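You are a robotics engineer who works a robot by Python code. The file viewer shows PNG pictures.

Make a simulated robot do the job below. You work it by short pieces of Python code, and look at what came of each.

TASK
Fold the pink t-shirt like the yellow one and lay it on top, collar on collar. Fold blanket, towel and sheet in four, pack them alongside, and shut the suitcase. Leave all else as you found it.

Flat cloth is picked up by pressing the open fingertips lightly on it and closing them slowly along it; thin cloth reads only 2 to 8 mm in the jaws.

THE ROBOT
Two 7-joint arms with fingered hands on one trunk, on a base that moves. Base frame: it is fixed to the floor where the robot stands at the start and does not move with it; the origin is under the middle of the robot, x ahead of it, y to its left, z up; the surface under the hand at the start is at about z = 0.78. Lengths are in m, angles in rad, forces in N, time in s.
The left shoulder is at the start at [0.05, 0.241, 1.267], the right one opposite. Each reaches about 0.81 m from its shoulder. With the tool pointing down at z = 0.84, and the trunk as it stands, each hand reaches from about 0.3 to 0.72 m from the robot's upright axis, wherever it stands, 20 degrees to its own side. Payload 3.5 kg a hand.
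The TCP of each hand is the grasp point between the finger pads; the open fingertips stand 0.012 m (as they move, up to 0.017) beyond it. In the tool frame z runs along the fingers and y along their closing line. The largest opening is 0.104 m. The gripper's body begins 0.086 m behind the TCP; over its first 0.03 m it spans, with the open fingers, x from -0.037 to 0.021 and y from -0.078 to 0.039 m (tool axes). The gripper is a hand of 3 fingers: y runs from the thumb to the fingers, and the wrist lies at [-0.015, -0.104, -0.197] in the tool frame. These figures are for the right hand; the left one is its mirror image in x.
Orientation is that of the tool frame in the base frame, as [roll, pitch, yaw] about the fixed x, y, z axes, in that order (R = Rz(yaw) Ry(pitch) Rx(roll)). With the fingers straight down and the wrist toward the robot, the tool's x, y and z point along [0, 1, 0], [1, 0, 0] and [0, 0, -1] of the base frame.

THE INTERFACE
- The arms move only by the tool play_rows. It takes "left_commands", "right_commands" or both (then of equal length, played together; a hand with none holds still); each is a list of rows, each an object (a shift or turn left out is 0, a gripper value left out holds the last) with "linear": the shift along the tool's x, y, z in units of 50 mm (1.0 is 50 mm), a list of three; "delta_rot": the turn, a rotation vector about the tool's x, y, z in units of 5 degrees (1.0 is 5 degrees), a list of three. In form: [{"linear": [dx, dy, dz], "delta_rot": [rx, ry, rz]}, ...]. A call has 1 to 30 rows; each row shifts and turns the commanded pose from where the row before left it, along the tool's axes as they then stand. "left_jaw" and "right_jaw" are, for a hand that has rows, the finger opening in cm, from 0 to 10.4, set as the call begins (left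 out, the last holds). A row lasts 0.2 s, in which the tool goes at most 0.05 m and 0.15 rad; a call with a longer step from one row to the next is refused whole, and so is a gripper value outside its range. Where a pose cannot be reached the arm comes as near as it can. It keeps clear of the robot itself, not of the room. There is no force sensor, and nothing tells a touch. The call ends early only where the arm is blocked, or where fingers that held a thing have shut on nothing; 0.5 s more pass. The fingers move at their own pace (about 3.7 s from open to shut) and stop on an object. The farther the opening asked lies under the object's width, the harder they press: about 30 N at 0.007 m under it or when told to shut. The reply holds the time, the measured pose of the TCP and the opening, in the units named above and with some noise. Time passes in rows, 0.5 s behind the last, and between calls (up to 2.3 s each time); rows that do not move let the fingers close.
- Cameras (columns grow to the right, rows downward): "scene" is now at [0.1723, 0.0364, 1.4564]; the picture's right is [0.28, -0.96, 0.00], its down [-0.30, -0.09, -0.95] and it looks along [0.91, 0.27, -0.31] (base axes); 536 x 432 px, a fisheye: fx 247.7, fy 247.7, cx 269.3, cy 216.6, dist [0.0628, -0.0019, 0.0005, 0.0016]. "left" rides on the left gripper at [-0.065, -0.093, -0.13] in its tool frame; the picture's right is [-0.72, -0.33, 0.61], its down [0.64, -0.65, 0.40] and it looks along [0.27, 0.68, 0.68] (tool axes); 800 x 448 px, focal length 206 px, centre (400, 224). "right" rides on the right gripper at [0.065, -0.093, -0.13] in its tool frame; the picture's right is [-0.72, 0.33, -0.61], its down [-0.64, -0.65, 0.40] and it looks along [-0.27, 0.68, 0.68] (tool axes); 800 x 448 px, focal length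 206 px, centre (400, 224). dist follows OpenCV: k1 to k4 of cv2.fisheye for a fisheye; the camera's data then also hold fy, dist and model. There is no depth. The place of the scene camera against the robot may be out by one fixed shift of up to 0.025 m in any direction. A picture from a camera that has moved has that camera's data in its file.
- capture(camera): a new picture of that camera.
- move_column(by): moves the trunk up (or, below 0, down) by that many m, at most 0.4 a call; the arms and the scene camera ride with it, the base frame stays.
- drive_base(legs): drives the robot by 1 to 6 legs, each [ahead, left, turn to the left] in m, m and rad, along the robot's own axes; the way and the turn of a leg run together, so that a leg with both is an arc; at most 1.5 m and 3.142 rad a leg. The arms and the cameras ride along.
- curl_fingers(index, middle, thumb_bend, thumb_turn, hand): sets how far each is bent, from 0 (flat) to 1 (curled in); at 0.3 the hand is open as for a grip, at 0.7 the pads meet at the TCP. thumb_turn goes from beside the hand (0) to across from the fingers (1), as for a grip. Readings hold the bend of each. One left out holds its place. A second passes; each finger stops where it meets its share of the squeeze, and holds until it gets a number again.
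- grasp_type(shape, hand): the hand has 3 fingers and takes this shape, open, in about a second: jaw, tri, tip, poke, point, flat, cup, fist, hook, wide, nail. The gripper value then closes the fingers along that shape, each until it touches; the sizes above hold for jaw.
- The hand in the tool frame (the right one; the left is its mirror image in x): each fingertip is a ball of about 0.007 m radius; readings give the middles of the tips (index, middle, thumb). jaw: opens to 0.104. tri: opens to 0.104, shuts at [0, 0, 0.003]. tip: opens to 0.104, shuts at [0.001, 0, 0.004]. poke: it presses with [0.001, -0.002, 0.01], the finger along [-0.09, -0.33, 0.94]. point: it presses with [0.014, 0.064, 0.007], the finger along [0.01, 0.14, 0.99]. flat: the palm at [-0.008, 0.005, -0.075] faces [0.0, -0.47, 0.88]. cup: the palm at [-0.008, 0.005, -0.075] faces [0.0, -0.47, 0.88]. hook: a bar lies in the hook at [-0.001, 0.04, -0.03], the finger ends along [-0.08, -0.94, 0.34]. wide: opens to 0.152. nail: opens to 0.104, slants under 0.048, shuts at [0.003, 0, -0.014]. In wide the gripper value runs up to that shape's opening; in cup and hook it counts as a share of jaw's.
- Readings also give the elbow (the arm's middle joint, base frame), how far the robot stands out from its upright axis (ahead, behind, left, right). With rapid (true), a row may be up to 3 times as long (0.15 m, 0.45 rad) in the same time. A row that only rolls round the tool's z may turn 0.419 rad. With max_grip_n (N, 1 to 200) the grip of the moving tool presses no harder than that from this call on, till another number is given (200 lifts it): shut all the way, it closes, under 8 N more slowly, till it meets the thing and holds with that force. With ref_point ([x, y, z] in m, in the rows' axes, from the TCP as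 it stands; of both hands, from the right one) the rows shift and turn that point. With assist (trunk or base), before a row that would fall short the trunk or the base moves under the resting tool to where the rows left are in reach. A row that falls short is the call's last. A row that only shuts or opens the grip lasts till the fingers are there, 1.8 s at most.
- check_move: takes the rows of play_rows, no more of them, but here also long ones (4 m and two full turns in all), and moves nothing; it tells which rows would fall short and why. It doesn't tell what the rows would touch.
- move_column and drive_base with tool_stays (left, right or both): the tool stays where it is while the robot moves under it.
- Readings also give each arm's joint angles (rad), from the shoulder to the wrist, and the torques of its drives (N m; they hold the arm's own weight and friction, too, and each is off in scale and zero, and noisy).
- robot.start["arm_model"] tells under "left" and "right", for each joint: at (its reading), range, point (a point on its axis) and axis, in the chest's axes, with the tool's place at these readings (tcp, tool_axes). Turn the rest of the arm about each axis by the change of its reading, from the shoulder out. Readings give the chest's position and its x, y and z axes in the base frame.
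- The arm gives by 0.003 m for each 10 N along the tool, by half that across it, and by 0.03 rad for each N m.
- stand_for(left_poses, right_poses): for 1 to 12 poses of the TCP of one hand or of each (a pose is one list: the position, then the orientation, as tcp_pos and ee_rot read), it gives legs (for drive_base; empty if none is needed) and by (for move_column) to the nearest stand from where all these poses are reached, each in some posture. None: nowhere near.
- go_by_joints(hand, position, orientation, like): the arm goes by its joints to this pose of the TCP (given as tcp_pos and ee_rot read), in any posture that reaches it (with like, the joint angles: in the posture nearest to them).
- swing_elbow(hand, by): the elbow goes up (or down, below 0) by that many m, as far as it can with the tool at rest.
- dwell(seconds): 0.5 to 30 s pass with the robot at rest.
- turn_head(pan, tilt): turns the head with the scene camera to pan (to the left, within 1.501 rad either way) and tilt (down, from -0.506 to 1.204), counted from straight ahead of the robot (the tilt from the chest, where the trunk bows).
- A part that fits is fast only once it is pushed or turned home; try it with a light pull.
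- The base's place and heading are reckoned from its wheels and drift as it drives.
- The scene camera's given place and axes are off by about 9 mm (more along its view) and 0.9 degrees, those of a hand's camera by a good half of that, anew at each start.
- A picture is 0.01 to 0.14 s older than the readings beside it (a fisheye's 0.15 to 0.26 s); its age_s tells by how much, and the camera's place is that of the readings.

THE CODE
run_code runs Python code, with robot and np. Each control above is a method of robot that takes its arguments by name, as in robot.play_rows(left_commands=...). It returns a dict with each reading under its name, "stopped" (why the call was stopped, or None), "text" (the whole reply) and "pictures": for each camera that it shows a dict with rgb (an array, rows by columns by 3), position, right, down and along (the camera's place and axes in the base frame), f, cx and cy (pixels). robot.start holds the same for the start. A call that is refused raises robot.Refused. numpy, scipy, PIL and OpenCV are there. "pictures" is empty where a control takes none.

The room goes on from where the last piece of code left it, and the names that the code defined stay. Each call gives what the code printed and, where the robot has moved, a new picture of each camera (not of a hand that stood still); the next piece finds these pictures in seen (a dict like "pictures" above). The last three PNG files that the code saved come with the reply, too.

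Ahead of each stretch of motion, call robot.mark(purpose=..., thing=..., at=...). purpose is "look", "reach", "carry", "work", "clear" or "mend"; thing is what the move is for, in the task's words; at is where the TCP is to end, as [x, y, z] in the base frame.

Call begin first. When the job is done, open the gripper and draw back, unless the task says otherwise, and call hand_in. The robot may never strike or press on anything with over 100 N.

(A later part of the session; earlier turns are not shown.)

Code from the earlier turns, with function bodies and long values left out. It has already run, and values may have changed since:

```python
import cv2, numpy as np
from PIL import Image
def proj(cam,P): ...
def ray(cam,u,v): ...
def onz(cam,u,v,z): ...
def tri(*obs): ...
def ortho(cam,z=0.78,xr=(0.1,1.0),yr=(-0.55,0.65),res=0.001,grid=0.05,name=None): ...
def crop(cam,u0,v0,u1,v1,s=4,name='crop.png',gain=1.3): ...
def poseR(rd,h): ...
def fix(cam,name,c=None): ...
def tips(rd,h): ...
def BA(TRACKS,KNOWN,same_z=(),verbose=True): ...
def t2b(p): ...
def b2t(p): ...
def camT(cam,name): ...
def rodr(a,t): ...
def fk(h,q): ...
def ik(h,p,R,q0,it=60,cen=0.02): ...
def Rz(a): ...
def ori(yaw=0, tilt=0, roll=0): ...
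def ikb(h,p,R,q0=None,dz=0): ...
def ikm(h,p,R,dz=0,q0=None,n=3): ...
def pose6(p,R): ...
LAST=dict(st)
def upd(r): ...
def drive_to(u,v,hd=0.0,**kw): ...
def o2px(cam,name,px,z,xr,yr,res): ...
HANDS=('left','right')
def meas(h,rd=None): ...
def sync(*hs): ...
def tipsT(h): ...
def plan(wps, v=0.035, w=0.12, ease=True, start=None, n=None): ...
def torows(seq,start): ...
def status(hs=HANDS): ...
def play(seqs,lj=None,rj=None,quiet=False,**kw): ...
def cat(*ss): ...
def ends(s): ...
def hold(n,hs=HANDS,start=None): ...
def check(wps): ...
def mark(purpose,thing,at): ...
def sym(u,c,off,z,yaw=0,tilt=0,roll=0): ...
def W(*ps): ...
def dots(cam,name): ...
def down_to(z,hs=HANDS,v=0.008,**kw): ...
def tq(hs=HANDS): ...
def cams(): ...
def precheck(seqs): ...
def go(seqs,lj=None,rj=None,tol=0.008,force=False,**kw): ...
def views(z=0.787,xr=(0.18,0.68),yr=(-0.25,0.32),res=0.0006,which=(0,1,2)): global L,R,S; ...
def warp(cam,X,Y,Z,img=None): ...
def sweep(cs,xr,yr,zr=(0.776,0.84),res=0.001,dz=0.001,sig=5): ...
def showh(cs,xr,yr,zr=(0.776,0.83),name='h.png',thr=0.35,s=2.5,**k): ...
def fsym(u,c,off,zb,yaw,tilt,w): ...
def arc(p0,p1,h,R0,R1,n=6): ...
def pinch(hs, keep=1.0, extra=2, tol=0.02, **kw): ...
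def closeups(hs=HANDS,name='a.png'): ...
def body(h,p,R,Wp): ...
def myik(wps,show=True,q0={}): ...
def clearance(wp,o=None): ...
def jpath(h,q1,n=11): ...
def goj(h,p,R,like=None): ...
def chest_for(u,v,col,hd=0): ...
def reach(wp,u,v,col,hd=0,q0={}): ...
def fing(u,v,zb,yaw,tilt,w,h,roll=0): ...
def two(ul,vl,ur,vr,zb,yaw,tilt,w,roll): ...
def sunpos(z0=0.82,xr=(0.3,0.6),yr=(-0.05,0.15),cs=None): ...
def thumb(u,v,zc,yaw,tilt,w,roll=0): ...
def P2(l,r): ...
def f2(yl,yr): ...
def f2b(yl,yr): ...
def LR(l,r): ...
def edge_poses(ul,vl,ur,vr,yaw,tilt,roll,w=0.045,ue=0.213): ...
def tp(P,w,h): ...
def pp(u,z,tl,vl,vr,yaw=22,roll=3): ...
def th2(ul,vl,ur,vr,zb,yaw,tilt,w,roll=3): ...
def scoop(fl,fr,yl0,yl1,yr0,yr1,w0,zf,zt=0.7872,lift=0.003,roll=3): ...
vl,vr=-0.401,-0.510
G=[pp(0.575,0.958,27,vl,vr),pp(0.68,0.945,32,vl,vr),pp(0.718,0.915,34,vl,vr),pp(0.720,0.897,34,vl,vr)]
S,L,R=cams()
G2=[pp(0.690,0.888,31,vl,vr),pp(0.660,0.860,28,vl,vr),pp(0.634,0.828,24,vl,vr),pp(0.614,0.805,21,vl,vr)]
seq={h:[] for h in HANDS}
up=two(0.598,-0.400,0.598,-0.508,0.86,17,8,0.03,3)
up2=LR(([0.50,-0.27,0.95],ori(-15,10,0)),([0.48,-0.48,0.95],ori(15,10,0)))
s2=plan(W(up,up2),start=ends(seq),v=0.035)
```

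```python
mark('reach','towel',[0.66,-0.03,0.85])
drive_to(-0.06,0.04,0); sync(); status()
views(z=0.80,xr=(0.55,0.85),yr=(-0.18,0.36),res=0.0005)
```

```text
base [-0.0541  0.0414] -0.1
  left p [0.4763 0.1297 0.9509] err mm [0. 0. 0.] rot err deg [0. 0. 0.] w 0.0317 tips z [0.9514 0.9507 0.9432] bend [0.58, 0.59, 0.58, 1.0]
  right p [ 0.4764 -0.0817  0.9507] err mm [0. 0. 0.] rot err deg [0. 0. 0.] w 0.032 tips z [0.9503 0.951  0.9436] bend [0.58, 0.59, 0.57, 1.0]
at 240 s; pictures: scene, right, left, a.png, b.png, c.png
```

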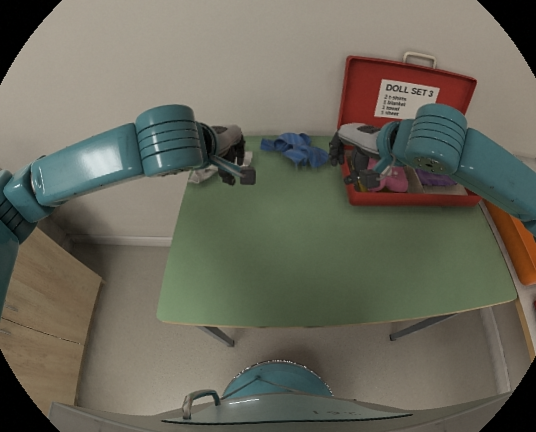

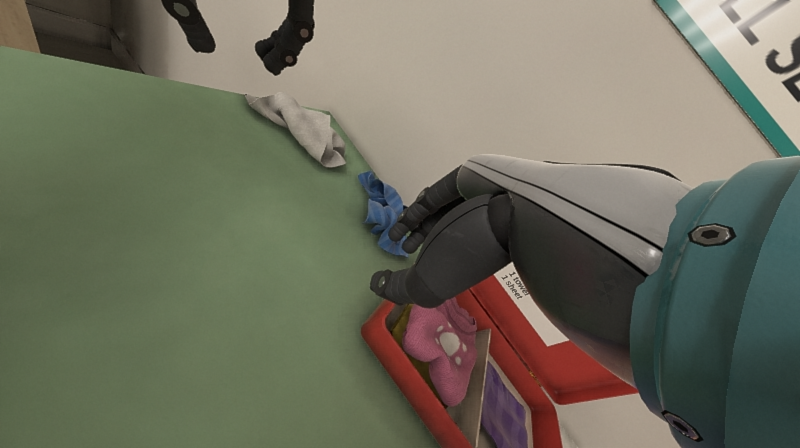

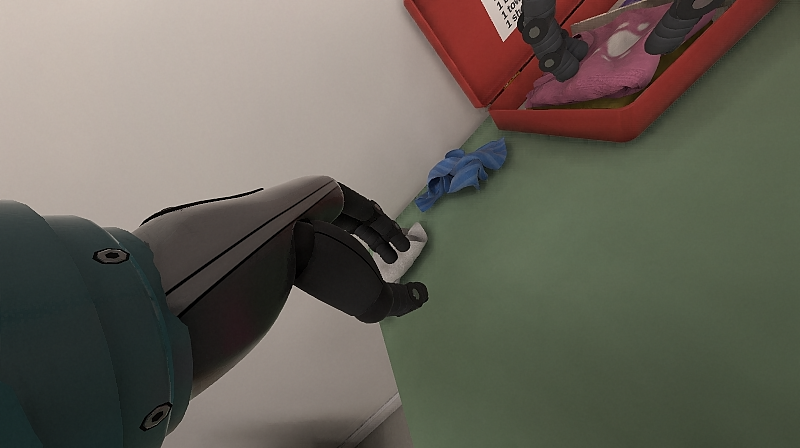

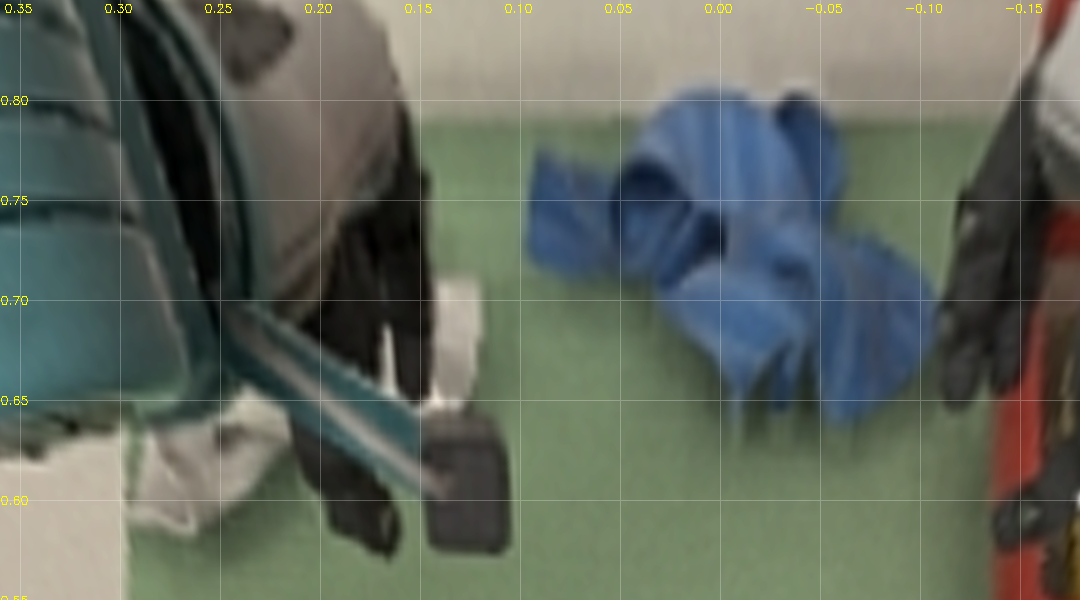

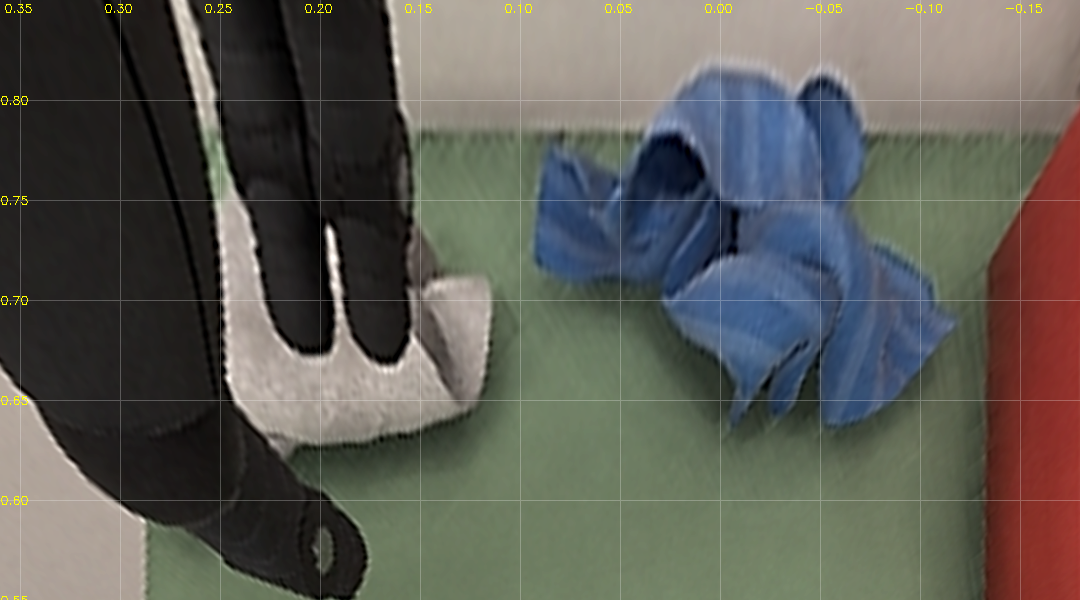

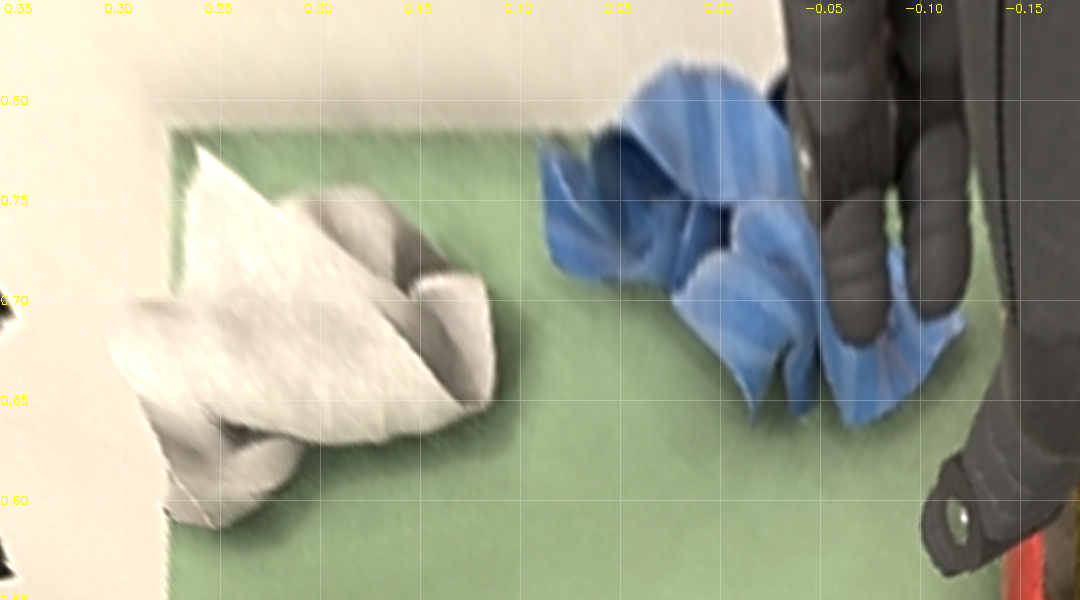

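```python
def avg(name,n=6):
    cs=[robot.capture(camera=name)['pictures'][name] for _ in range(n)]
    c=camT(cs[0],name); c=dict(c); c['rgb']=np.mean([x['rgb'].astype(float) for x in cs],0).round().astype(np.uint8); return c
S,L,R=avg('scene'),avg('left'),avg('right')
def zoom(c,u0,v0,u1,v1,s,name,g=1.4,tick=20):
    im=cv2.resize(c['rgb'][v0:v1,u0:u1],None,fx=s,fy=s,interpolation=cv2.INTER_LANCZOS4); im=np.clip(im*g,0,255).astype(np.uint8)
    for u in range((u0//tick+1)*tick,u1,tick):
        x=int((u-u0+0.5)*s); cv2.line(im,(x,0),(x,6),(255,255,0),1); cv2.putText(im,str(u),(x-12,18),0,0.4,(255,255,0),1)
    for v in range((v0//tick+1)*tick,v1,tick):
        y=int((v-v0+0.5)*s); cv2.line(im,(0,y),(6,y),(255,255,0),1); cv2.putText(im,str(v),(8,y+4),0,0.4,(255,255,0),1)
    if name: Image.fromarray(im).save(name)
    return im
zoom(R,230,80,370,180,7,'a.png',1.3); zoom(L,400,125,520,225,8,'b.png',2.0); zoom(S,180,120,340,195,7,'c.png')
```

```text
at 240 s; pictures: a.png, b.png, c.png
```

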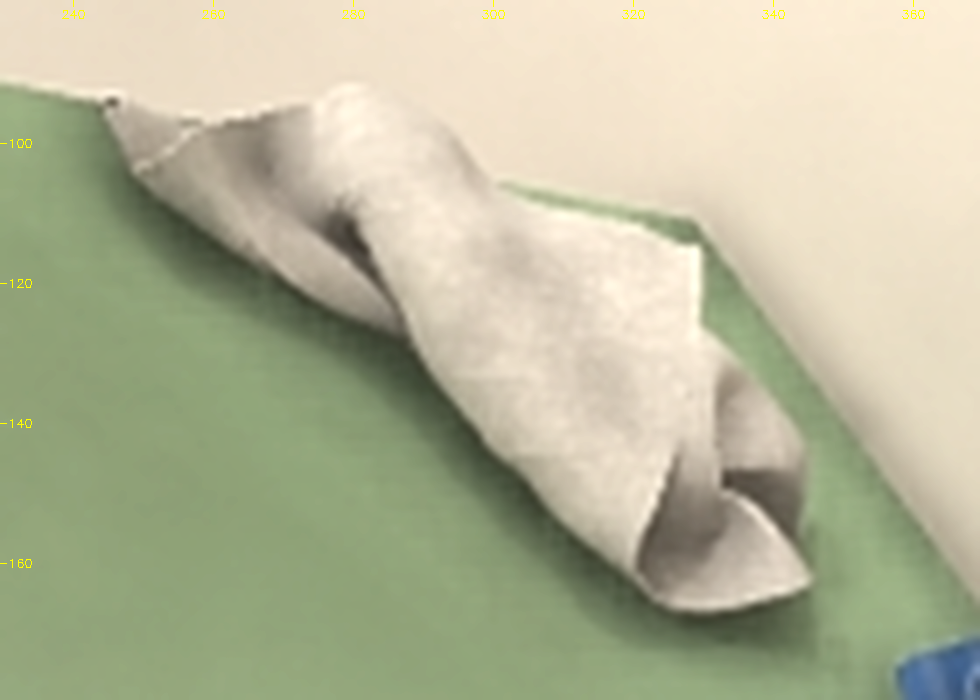

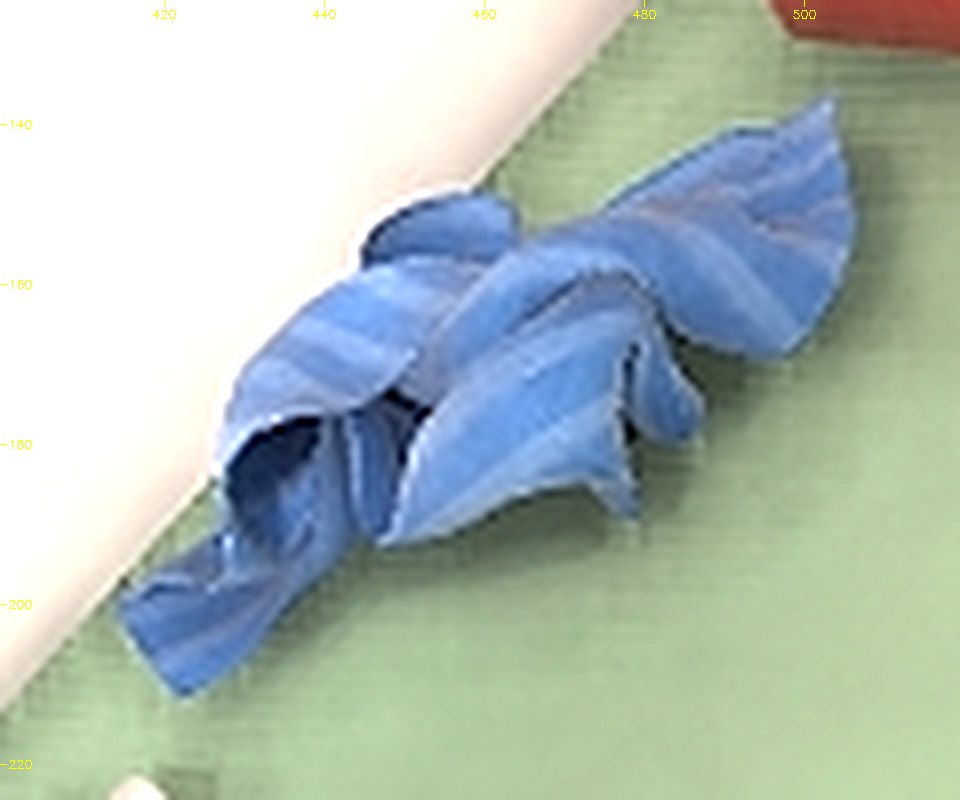

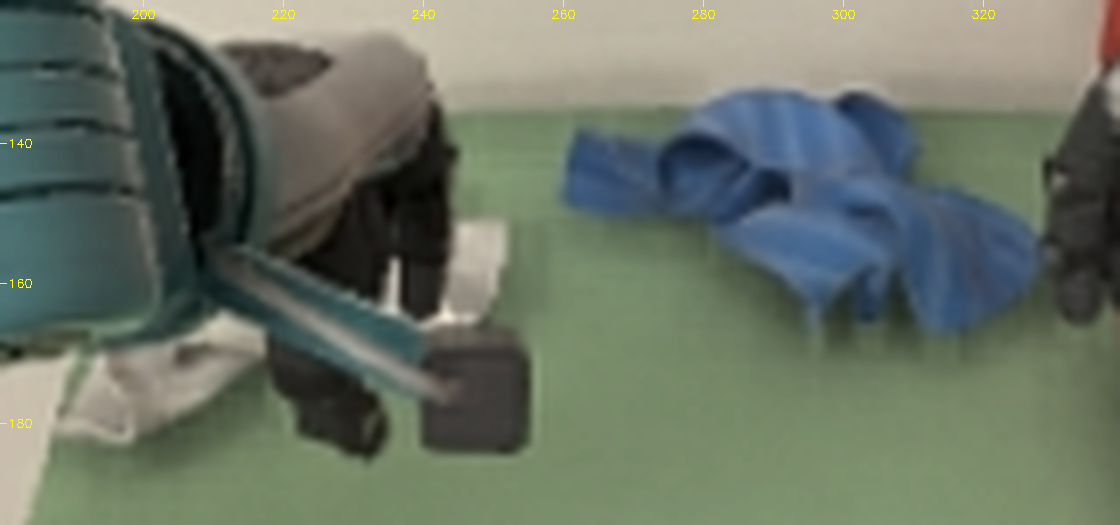

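```python
S0=camT(robot.start['pictures']['scene'],'scene')
print(S0['position'],proj(S0,np.array([0.68,0.21,0.8])))
u,v=proj(S0,np.array([0.68,0.21,0.8])).astype(int)
zoom(S0,u-55,v-40,u+55,v+40,9,'a.png',1.3,10)
ortho(S0,z=0.80,xr=(0.55,0.85),yr=(-0.18,0.36),res=0.0005,name='b.png')
print(S['position'],R['position'],L['position'])
```

```text
[ 0.17677877 -0.02765526  1.4632627 ] [178.8239709  369.14563037]
[0.12809805 0.05303998 1.28511694] [ 0.34780897 -0.0666822   1.05704743] [0.35131086 0.08468523 1.06218619]
at 240 s; pictures: a.png, b.png
```

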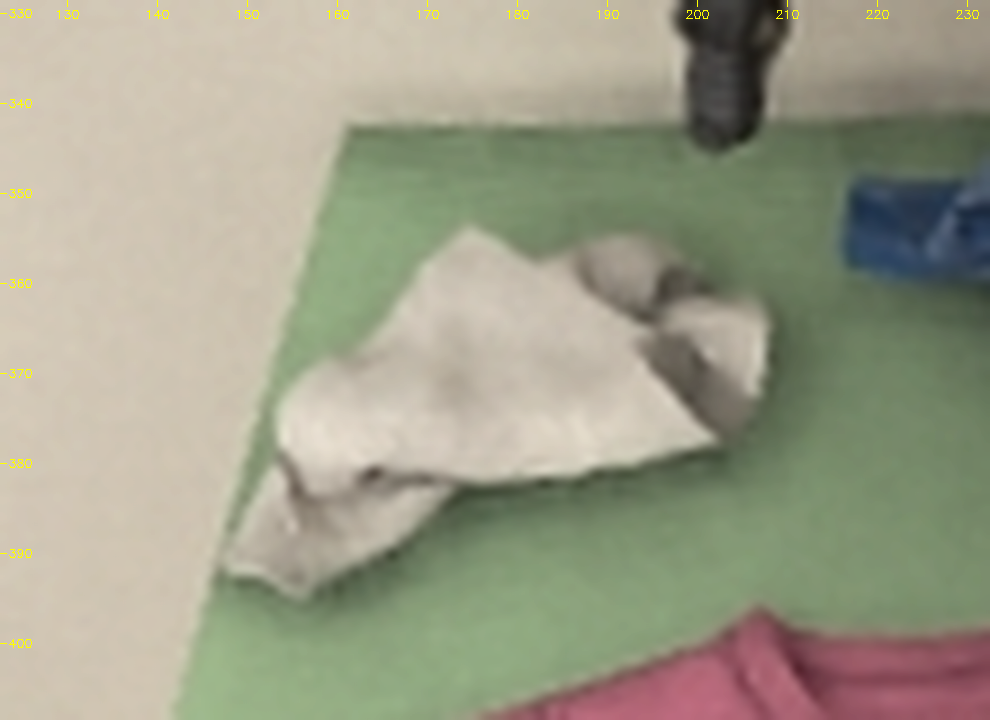

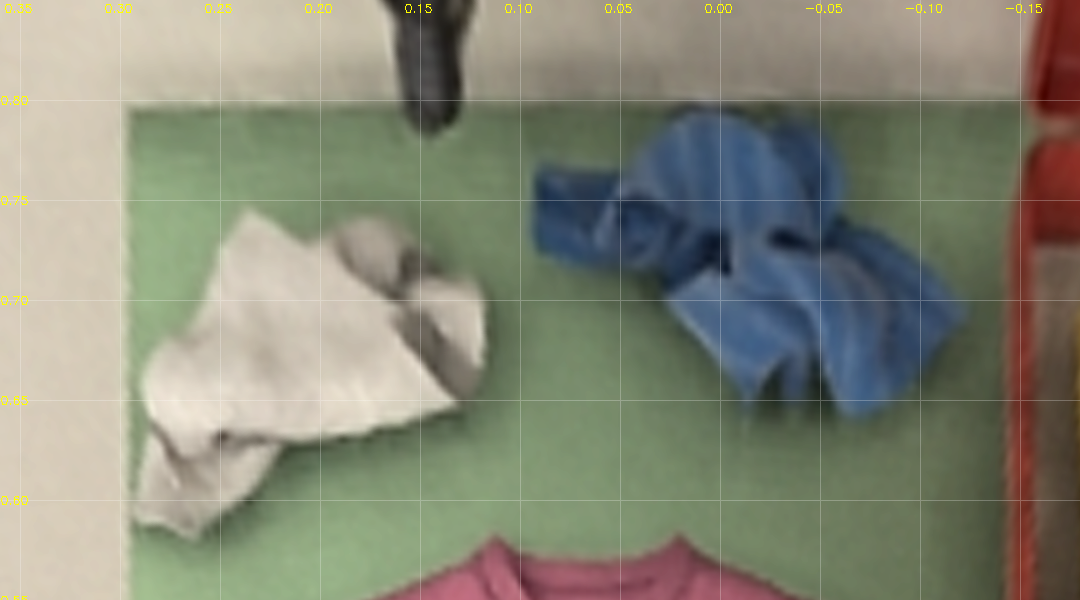

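```python
pts={'cornerA':((174.7,353.7),(329.3,114.7)),'fold right-near':((202.5,377.5),(321,161.5)),'right tip':((207.8,362.5),(345.5,162.5)),'near-left':((147.3,392),(245,94.5)),'near-left2':((156,395),(248.5,104)),'hump':((155,373),(280,92))}
for k,(a,b) in pts.items(): print(k,tri((S0,*a),(R,*b)))
showh([S0,R],(0.56,0.80),(0.08,0.32),(0.776,0.85),name='a.png',s=3.5)
```

```text
cornerA (array([0.72062549, 0.22173895, 0.83161943]), [0.0029, 0.0029])
fold right-near (array([0.65281618, 0.13161558, 0.79462007]), [0.0009, 0.0009])
right tip (array([0.70543759, 0.11780871, 0.80307998]), [0.0011, 0.0011])
near-left (array([0.60617596, 0.30119166, 0.78014358]), [0.0043, 0.0043])
near-left2 (array([0.59203579, 0.26735212, 0.78851459]), [0.0039, 0.0039])
hump (array([0.64845613, 0.27582612, 0.81915191]), [0.0009, 0.0009])
at 240 s; pictures: a.png
```

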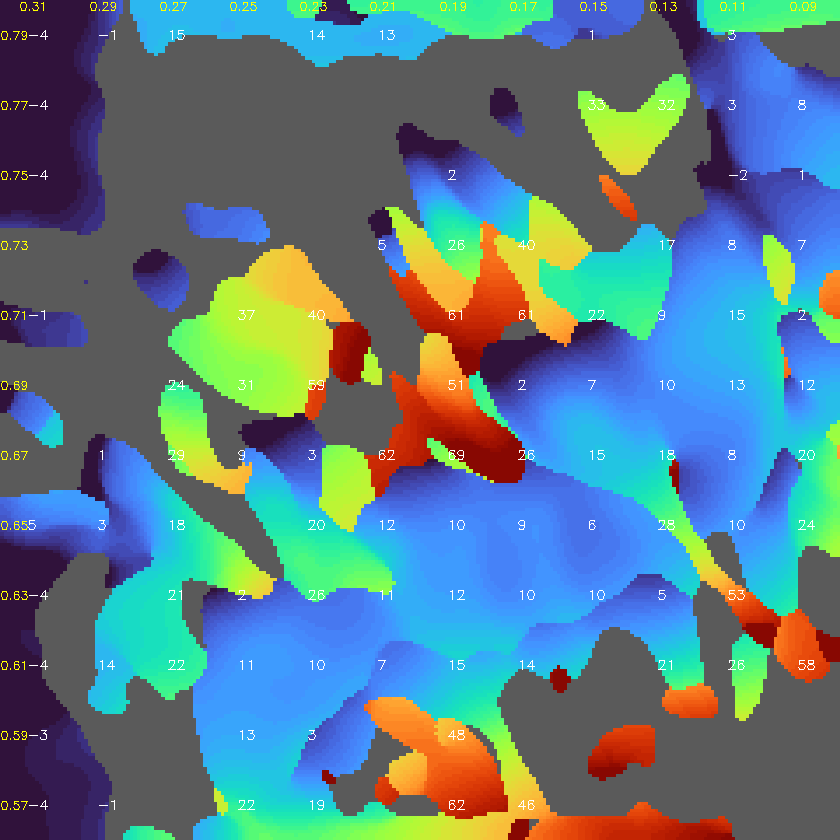

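```python
for p in ((72,405),(85,340),(103,280),(120,243),(170,246)): print(p,onz(S,*p,0.0).round(3))
Image.fromarray(cv2.resize(S['rgb'],None,fx=2,fy=2,interpolation=cv2.INTER_CUBIC)).save('a.png')
Image.fromarray(cv2.resize(S0['rgb'],None,fx=2,fy=2,interpolation=cv2.INTER_CUBIC)).save('b.png')
T1=LR(([0.58,0.30,0.88],ori(-20,10,0)),([0.66,0.16,0.90],ori(25,10,0)))
T2=LR(([0.61,0.28,0.795],ori(-20,0,0)),([0.705,0.22,0.82],ori(25,5,0)))
for b in [(-0.054,0.041,0),(0,0.1,0),(0,0.18,0),(0,0.1,15),(0,0.04,20),(-0.03,0.1,20)]:
    o=reach(W(T1,T2),b[0],b[1],-0.1,b[2]); print('   elbow',o['left'][0][3][3].round(2),o['left'][1][3][3].round(2))
```

```text
(72, 405) [-0.209  1.144  0.   ]
(85, 340) [0.173 1.135 0.   ]
(103, 280) [0.554 1.116 0.   ]
(120, 243) [0.821 1.074 0.   ]
(170, 246) [0.811 0.699 0.   ]
base -0.054 0.041 -0.1 0 l 96 98 | r -- --
   elbow [0.22 0.5  1.11] [0.27 0.43 1.08]
base 0 0.1 -0.1 0 l 66 99 | r 45 --
   elbow [0.27 0.56 1.1 ] [0.31 0.5  1.07]
base 0 0.18 -0.1 0 l 68 87 | r 69 --
   elbow [0.31 0.6  1.08] [0.34 0.53 1.06]
base 0 0.1 -0.1 15 l 89 59 | r 89 50
   elbow [0.24 0.54 1.09] [0.28 0.46 1.07]
base 0 0.04 -0.1 20 l 86 52 | r 85 43
   elbow [0.21 0.49 1.1 ] [0.26 0.4  1.07]
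base -0.03 0.1 -0.1 20 l 66 15 | r 96 59
   elbow [0.22 0.5  1.1 ] [0.25 0.35 1.07]
at 240 s; pictures: a.png, b.png
```

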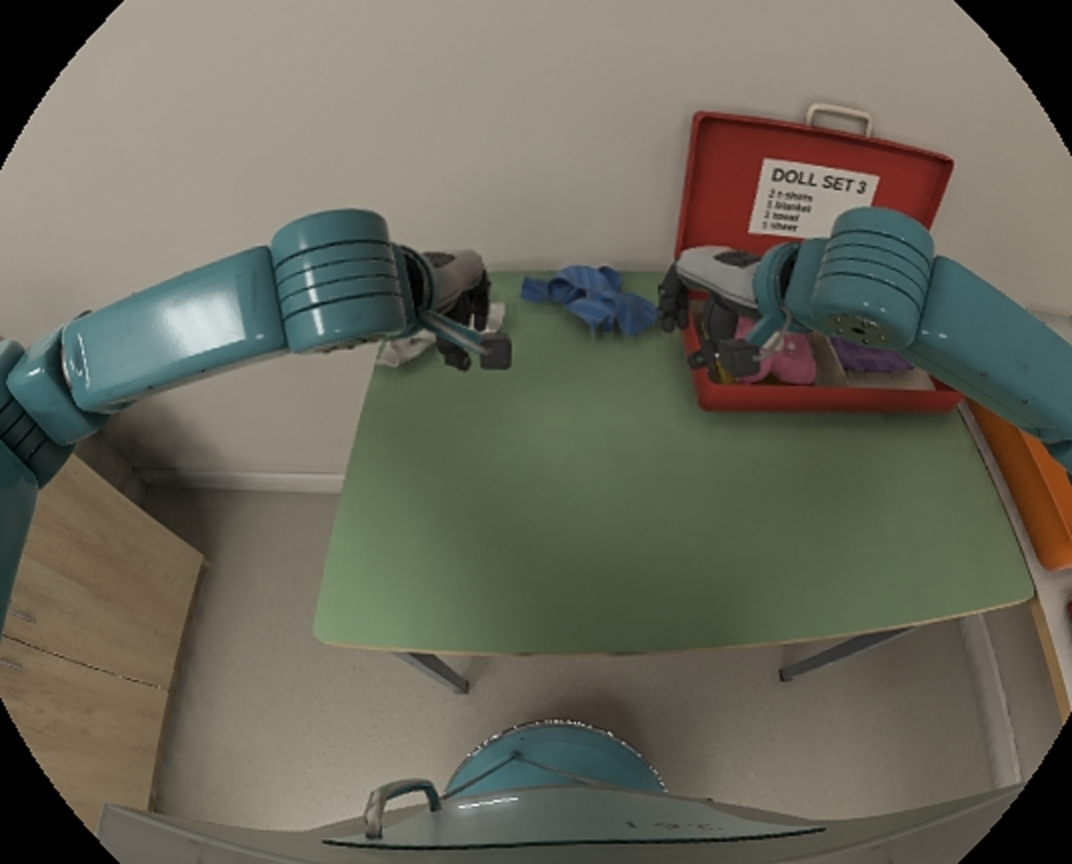

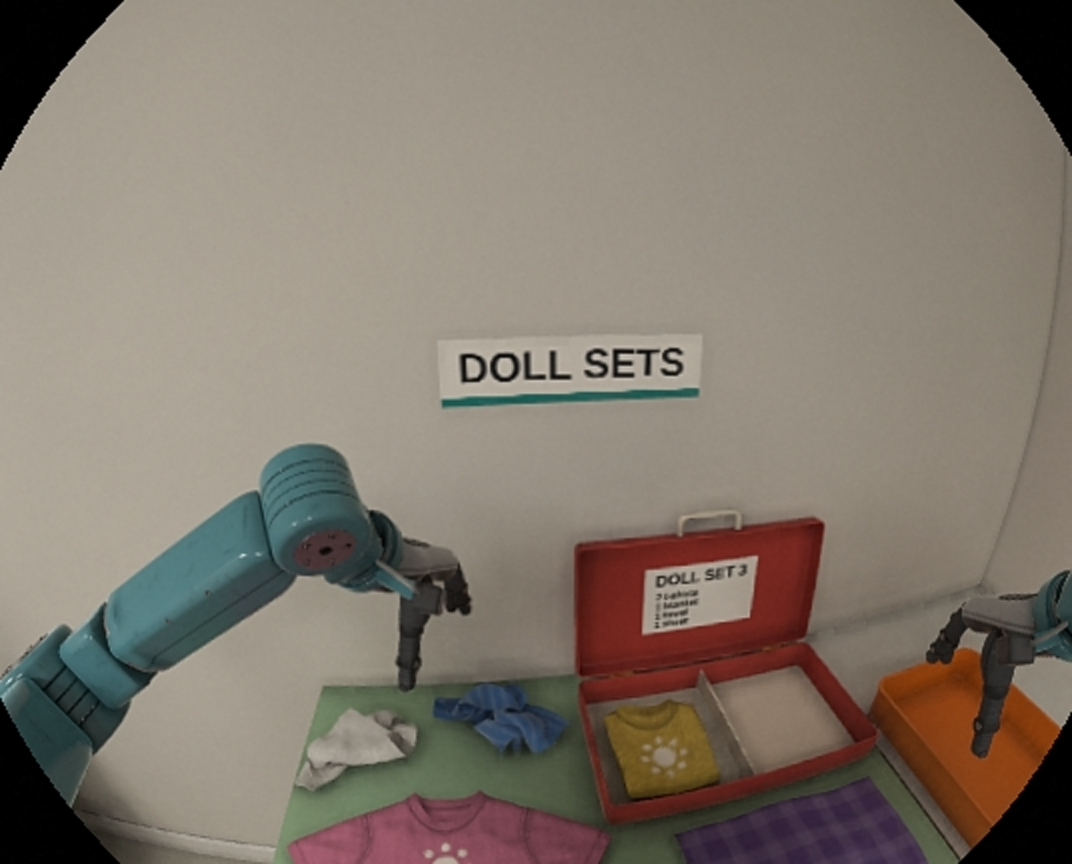

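```python
print(onz(S,232,345,0).round(3))
mark('reach','towel',[0.705,0.22,0.82])
drive_to(-0.02,0.10,16); sync()
T1=LR(([0.575,0.315,0.885],ori(-10,8,0)),([0.655,0.150,0.905],ori(35,10,0)))
clearance(W(T1))
go(plan(W(T1),v=0.035),lj=4.5,rj=4.5)
S,L,R=avg('scene'),avg('left'),avg('right')
for c in (S,L,R): print(proj(c,np.array([0.67,0.21,0.8])))
u,v=proj(L,np.array([0.67,0.21,0.8])).astype(int); zoom(L,u-120,v-100,u+100,v+110,4,'a.png',1.6)
u,v=proj(R,np.array([0.67,0.21,0.8])).astype(int); zoom(R,u-120,max(0,v-110),u+120,v+100,4,'b.png',1.25);
```

```text
[0.254 0.265 0.   ]
base [-0.0206  0.1013] 15.88
clear [0.11] 55 | ik err 0.0 | margin [0.81]
t 244.0 rows 7
  left p [0.5749 0.3149 0.8851] err mm [-0.1 -0.1  0.1] rot err deg [ 0.1 -0.3  0.2] w 0.045 tips z [0.8849 0.8846 0.8774] bend [0.53, 0.53, 0.53, 1.0]
  right p [0.655  0.15   0.9046] err mm [ 0.   0.  -0.4] rot err deg [ 0.   0.2 -0.1] w 0.0446 tips z [0.9051 0.9059 0.8957] bend [0.53, 0.53, 0.52, 1.0]
[307.58288243 166.87621941]
[470.20927615 189.58465913]
[323.67671073 245.03768412]
at 244 s; pictures: scene, right, left, a.png, b.png
```

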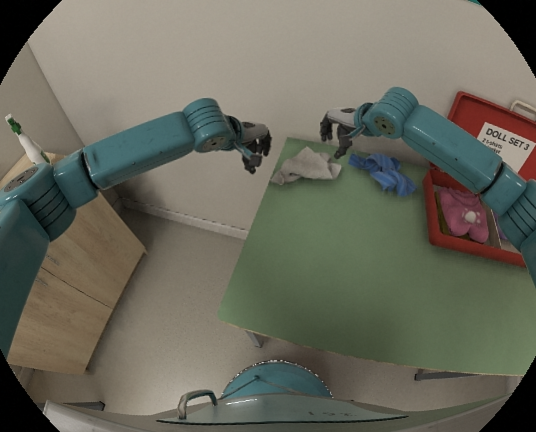

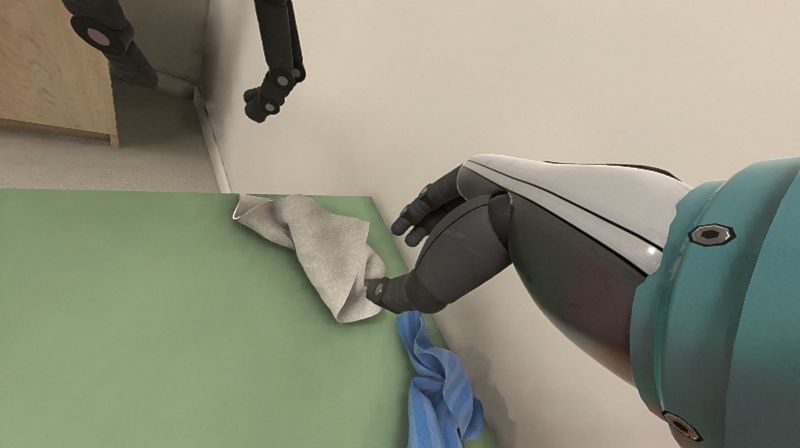

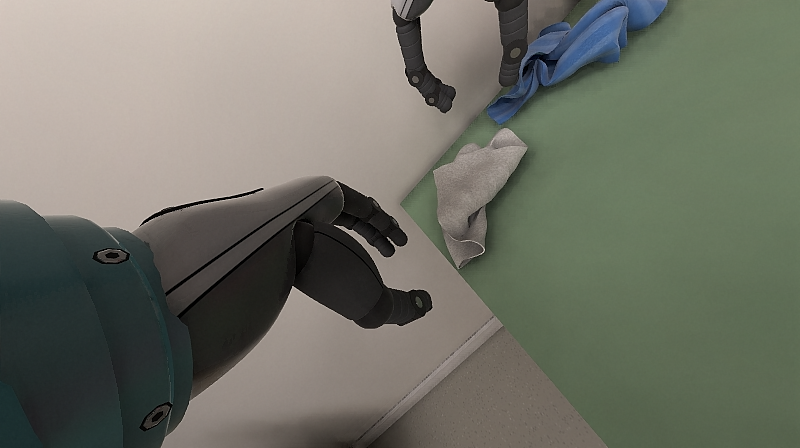

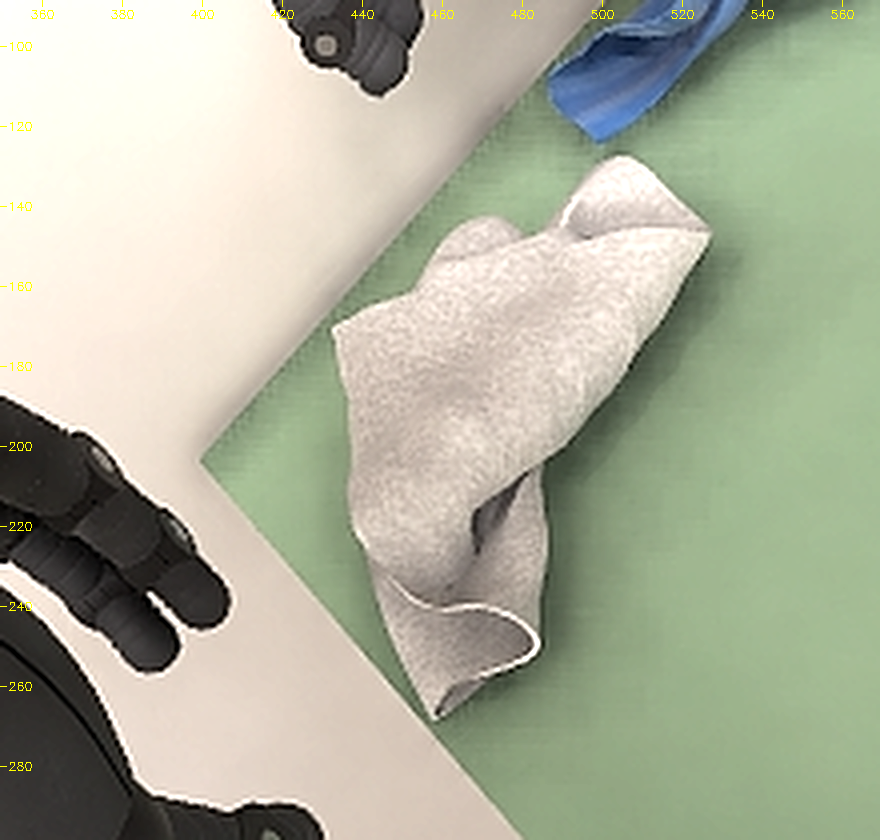

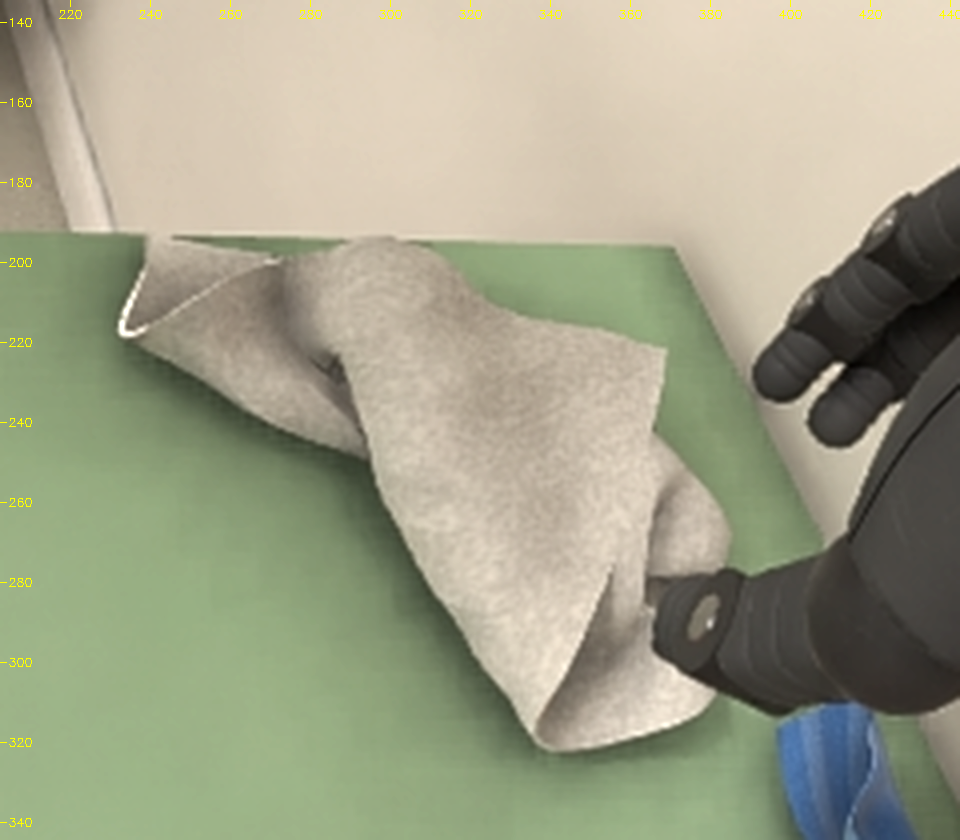

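```python
for k,(a,b) in {'A':((432.5,170.5),(369,222)),'B':((458,267.5),(239.5,193.5)),'loop':((484,249),(233,217.5)),'fold':((527,146.5),(337,319)),'edge':((457,240),(272,199.5))}.items(): print(k,tri((L,*a),(R,*b)))
X,Y,Z,C=showh([L,R],(0.56,0.78),(0.10,0.32),(0.776,0.85),name='a.png',s=4)
ortho(L,z=0.785,xr=(0.55,0.72),yr=(0.2,0.34),res=0.00025,name='b.png',grid=0.01)
ortho(R,z=0.785,xr=(0.55,0.72),yr=(0.2,0.34),res=0.00025,name='c.png',grid=0.01);
```

```text
A (array([0.73025318, 0.2193526 , 0.82805003]), [0.0002, 0.0002])
B (array([0.60932221, 0.29657239, 0.783039  ]), [0.0003, 0.0003])
loop (array([0.593442  , 0.25949461, 0.79476354]), [0.0001, 0.0001])
fold (array([0.65407299, 0.12666984, 0.79367847]), [0.0002, 0.0002])
edge (array([0.62839541, 0.2735268 , 0.8011435 ]), [0.0032, 0.0032])
at 244 s; pictures: a.png, b.png, c.png
```

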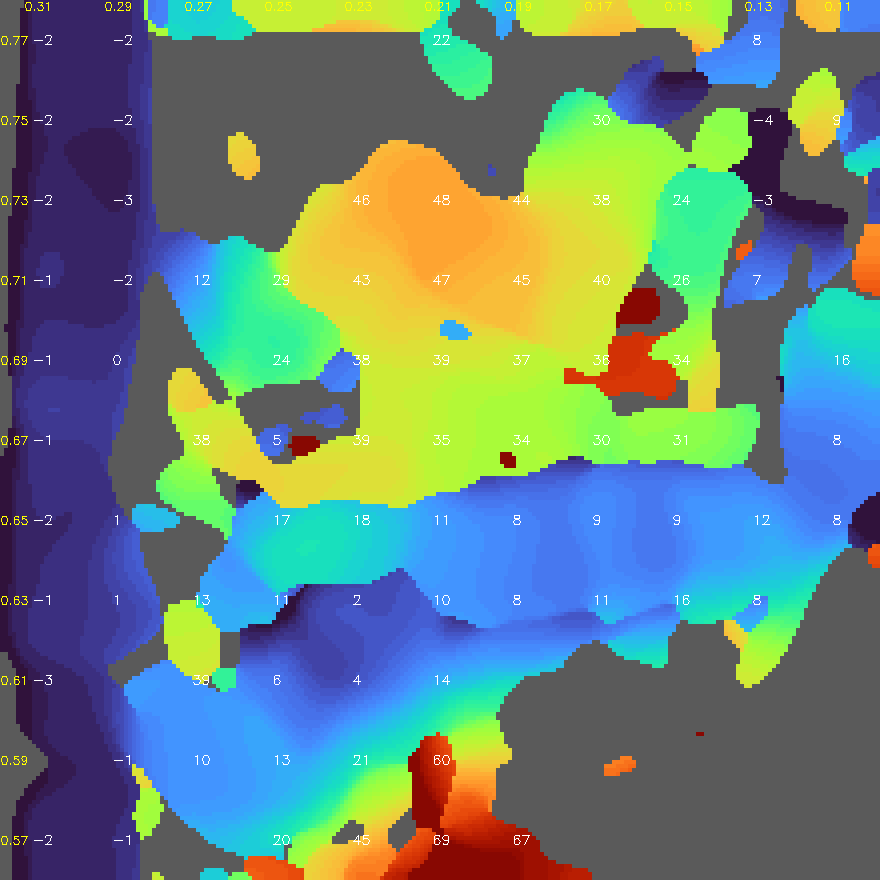

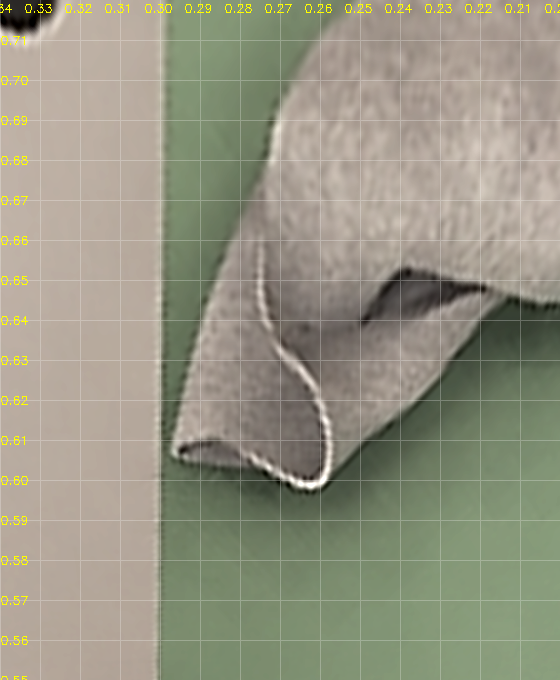

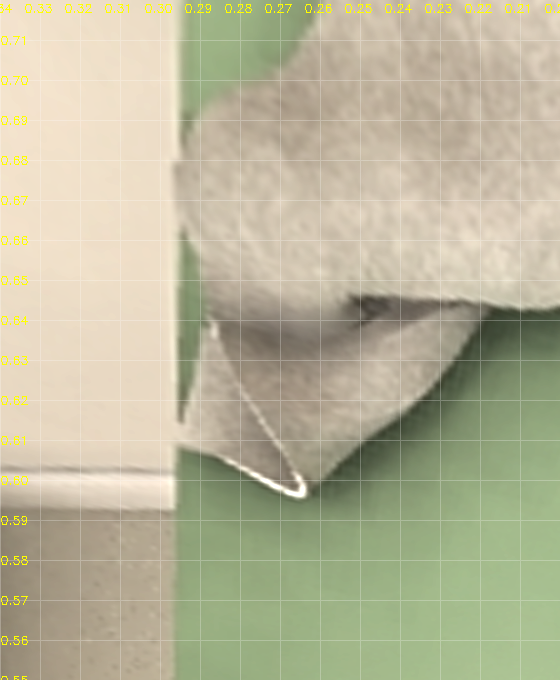

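```python
for yaw,tl in ((35,-4),(35,0),(35,4),(25,0),(25,4),(25,8)):
    P0=thumb(0.704,0.212,0.817,yaw,tl,0.045); P1=thumb(0.704,0.212,0.817,yaw,tl,0.0)
    print(yaw,tl,P0[0].round(3), precheck(plan({'right':[P0,P1]}))[0])
    for col,b in ((-0.1,(-0.02,0.101,15.9)),(-0.16,(-0.02,0.101,15.9)),(-0.1,(0.01,0.11,15.9))): reach({'right':[P0,P1]},b[0],b[1],col,b[2])
print(LAST['chest position'],LAST['chest axes'])
```

```text
35 -4 [0.73  0.23  0.818] False
base -0.02 0.101 -0.1 15.9 r -- --
base -0.02 0.101 -0.16 15.9 r -- 42
base 0.01 0.11 -0.1 15.9 r -- 46
35 0 [0.729 0.23  0.82 ] False
base -0.02 0.101 -0.1 15.9 r -- --
base -0.02 0.101 -0.16 15.9 r -- 54
base 0.01 0.11 -0.1 15.9 r 20 55
35 4 [0.729 0.23  0.822] False
base -0.02 0.101 -0.1 15.9 r -- 31
base -0.02 0.101 -0.16 15.9 r 46 60
base 0.01 0.11 -0.1 15.9 r 47 61
25 0 [0.732 0.225 0.82 ] False
base -0.02 0.101 -0.1 15.9 r -- --
base -0.02 0.101 -0.16 15.9 r 22 52
base 0.01 0.11 -0.1 15.9 r 31 54
25 4 [0.732 0.225 0.822] False
base -0.02 0.101 -0.1 15.9 r -- 40
base -0.02 0.101 -0.16 15.9 r 46 59
base 0.01 0.11 -0.1 15.9 r 47 59
25 8 [0.731 0.225 0.824] False
base -0.02 0.101 -0.1 15.9 r -- 51
base -0.02 0.101 -0.16 15.9 r 53 63
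base 0.01 0.11 -0.1 15.9 r 54 64
[-0.0185, 0.1212, 1.1684] [[0.7615, 0.6283, -0.1595], [-0.6364, 0.7713, 0.0], [0.123, 0.1015, 0.9872]]
at 244 s; pictures: scene
```

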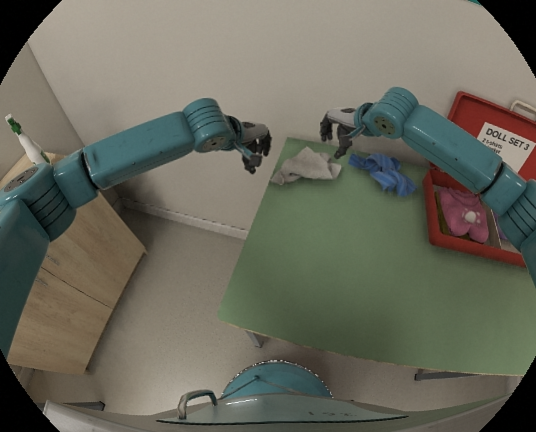

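```python
for b in ((0.0,0.105,22),(0.005,0.10,23),(0.01,0.09,24)):
    for yaw,tl in ((35,-4),(35,0)):
        P0=thumb(0.704,0.212,0.817,yaw,tl,0.045); P1=thumb(0.704,0.212,0.817,yaw,tl,0.0)
        reach({'right':[P0,P1]},b[0],b[1],-0.1,b[2])
```

```text
base 0.0 0.105 -0.1 22 r 28 67
base 0.0 0.105 -0.1 22 r 59 74
base 0.005 0.1 -0.1 23 r 47 71
base 0.005 0.1 -0.1 23 r 65 77
base 0.01 0.09 -0.1 24 r 55 73
base 0.01 0.09 -0.1 24 r 68 79
at 244 s; pictures: none, as the robot has not moved
```

```python
drive_to(0.005,0.10,23); sync(); status()
P0=thumb(0.704,0.212,0.8175,35,-3,0.045); Ph=thumb(0.702,0.211,0.85,35,-1,0.045)
Lw=([0.53,0.33,0.90],ori(-10,10,0))
clearance({'left':[Lw,Lw],'right':[Ph,P0]})
go(plan({'right':[Ph,P0]},v=0.025))
S,L,R=avg('scene',2),avg('left',3),avg('right',3)
u,v=proj(L,np.array([0.71,0.22,0.81])).astype(int); zoom(L,u-70,max(0,v-70),u+70,v+70,6,'a.png',1.6)
zoom(R,300,180,470,340,5,'b.png',1.25);
```

```text
base [0.0025 0.1007] 22.59
  left p [0.5699 0.3855 0.8843] err mm [0. 0. 0.] rot err deg [0. 0. 0.] w 0.045 tips z [0.8839 0.8836 0.8768] bend [0.53, 0.53, 0.53, 1.0]
  right p [0.6694 0.2316 0.9044] err mm [0. 0. 0.] rot err deg [0. 0. 0.] w 0.0446 tips z [0.9049 0.9057 0.8955] bend [0.53, 0.53, 0.52, 1.0]
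clear [0.081 0.08 ] 45 45 | ik err 0.0 | margin [0.69 0.51]
t 247.1 rows 7
  right p [0.7287 0.2294 0.8196] err mm [-0.7 -0.4  0.7] rot err deg [0.2 0.  0. ] w 0.0446 tips z [0.8136 0.814  0.8174] bend [0.53, 0.53, 0.52, 1.0]
at 247 s; pictures: scene, right, left, a.png, b.png
```

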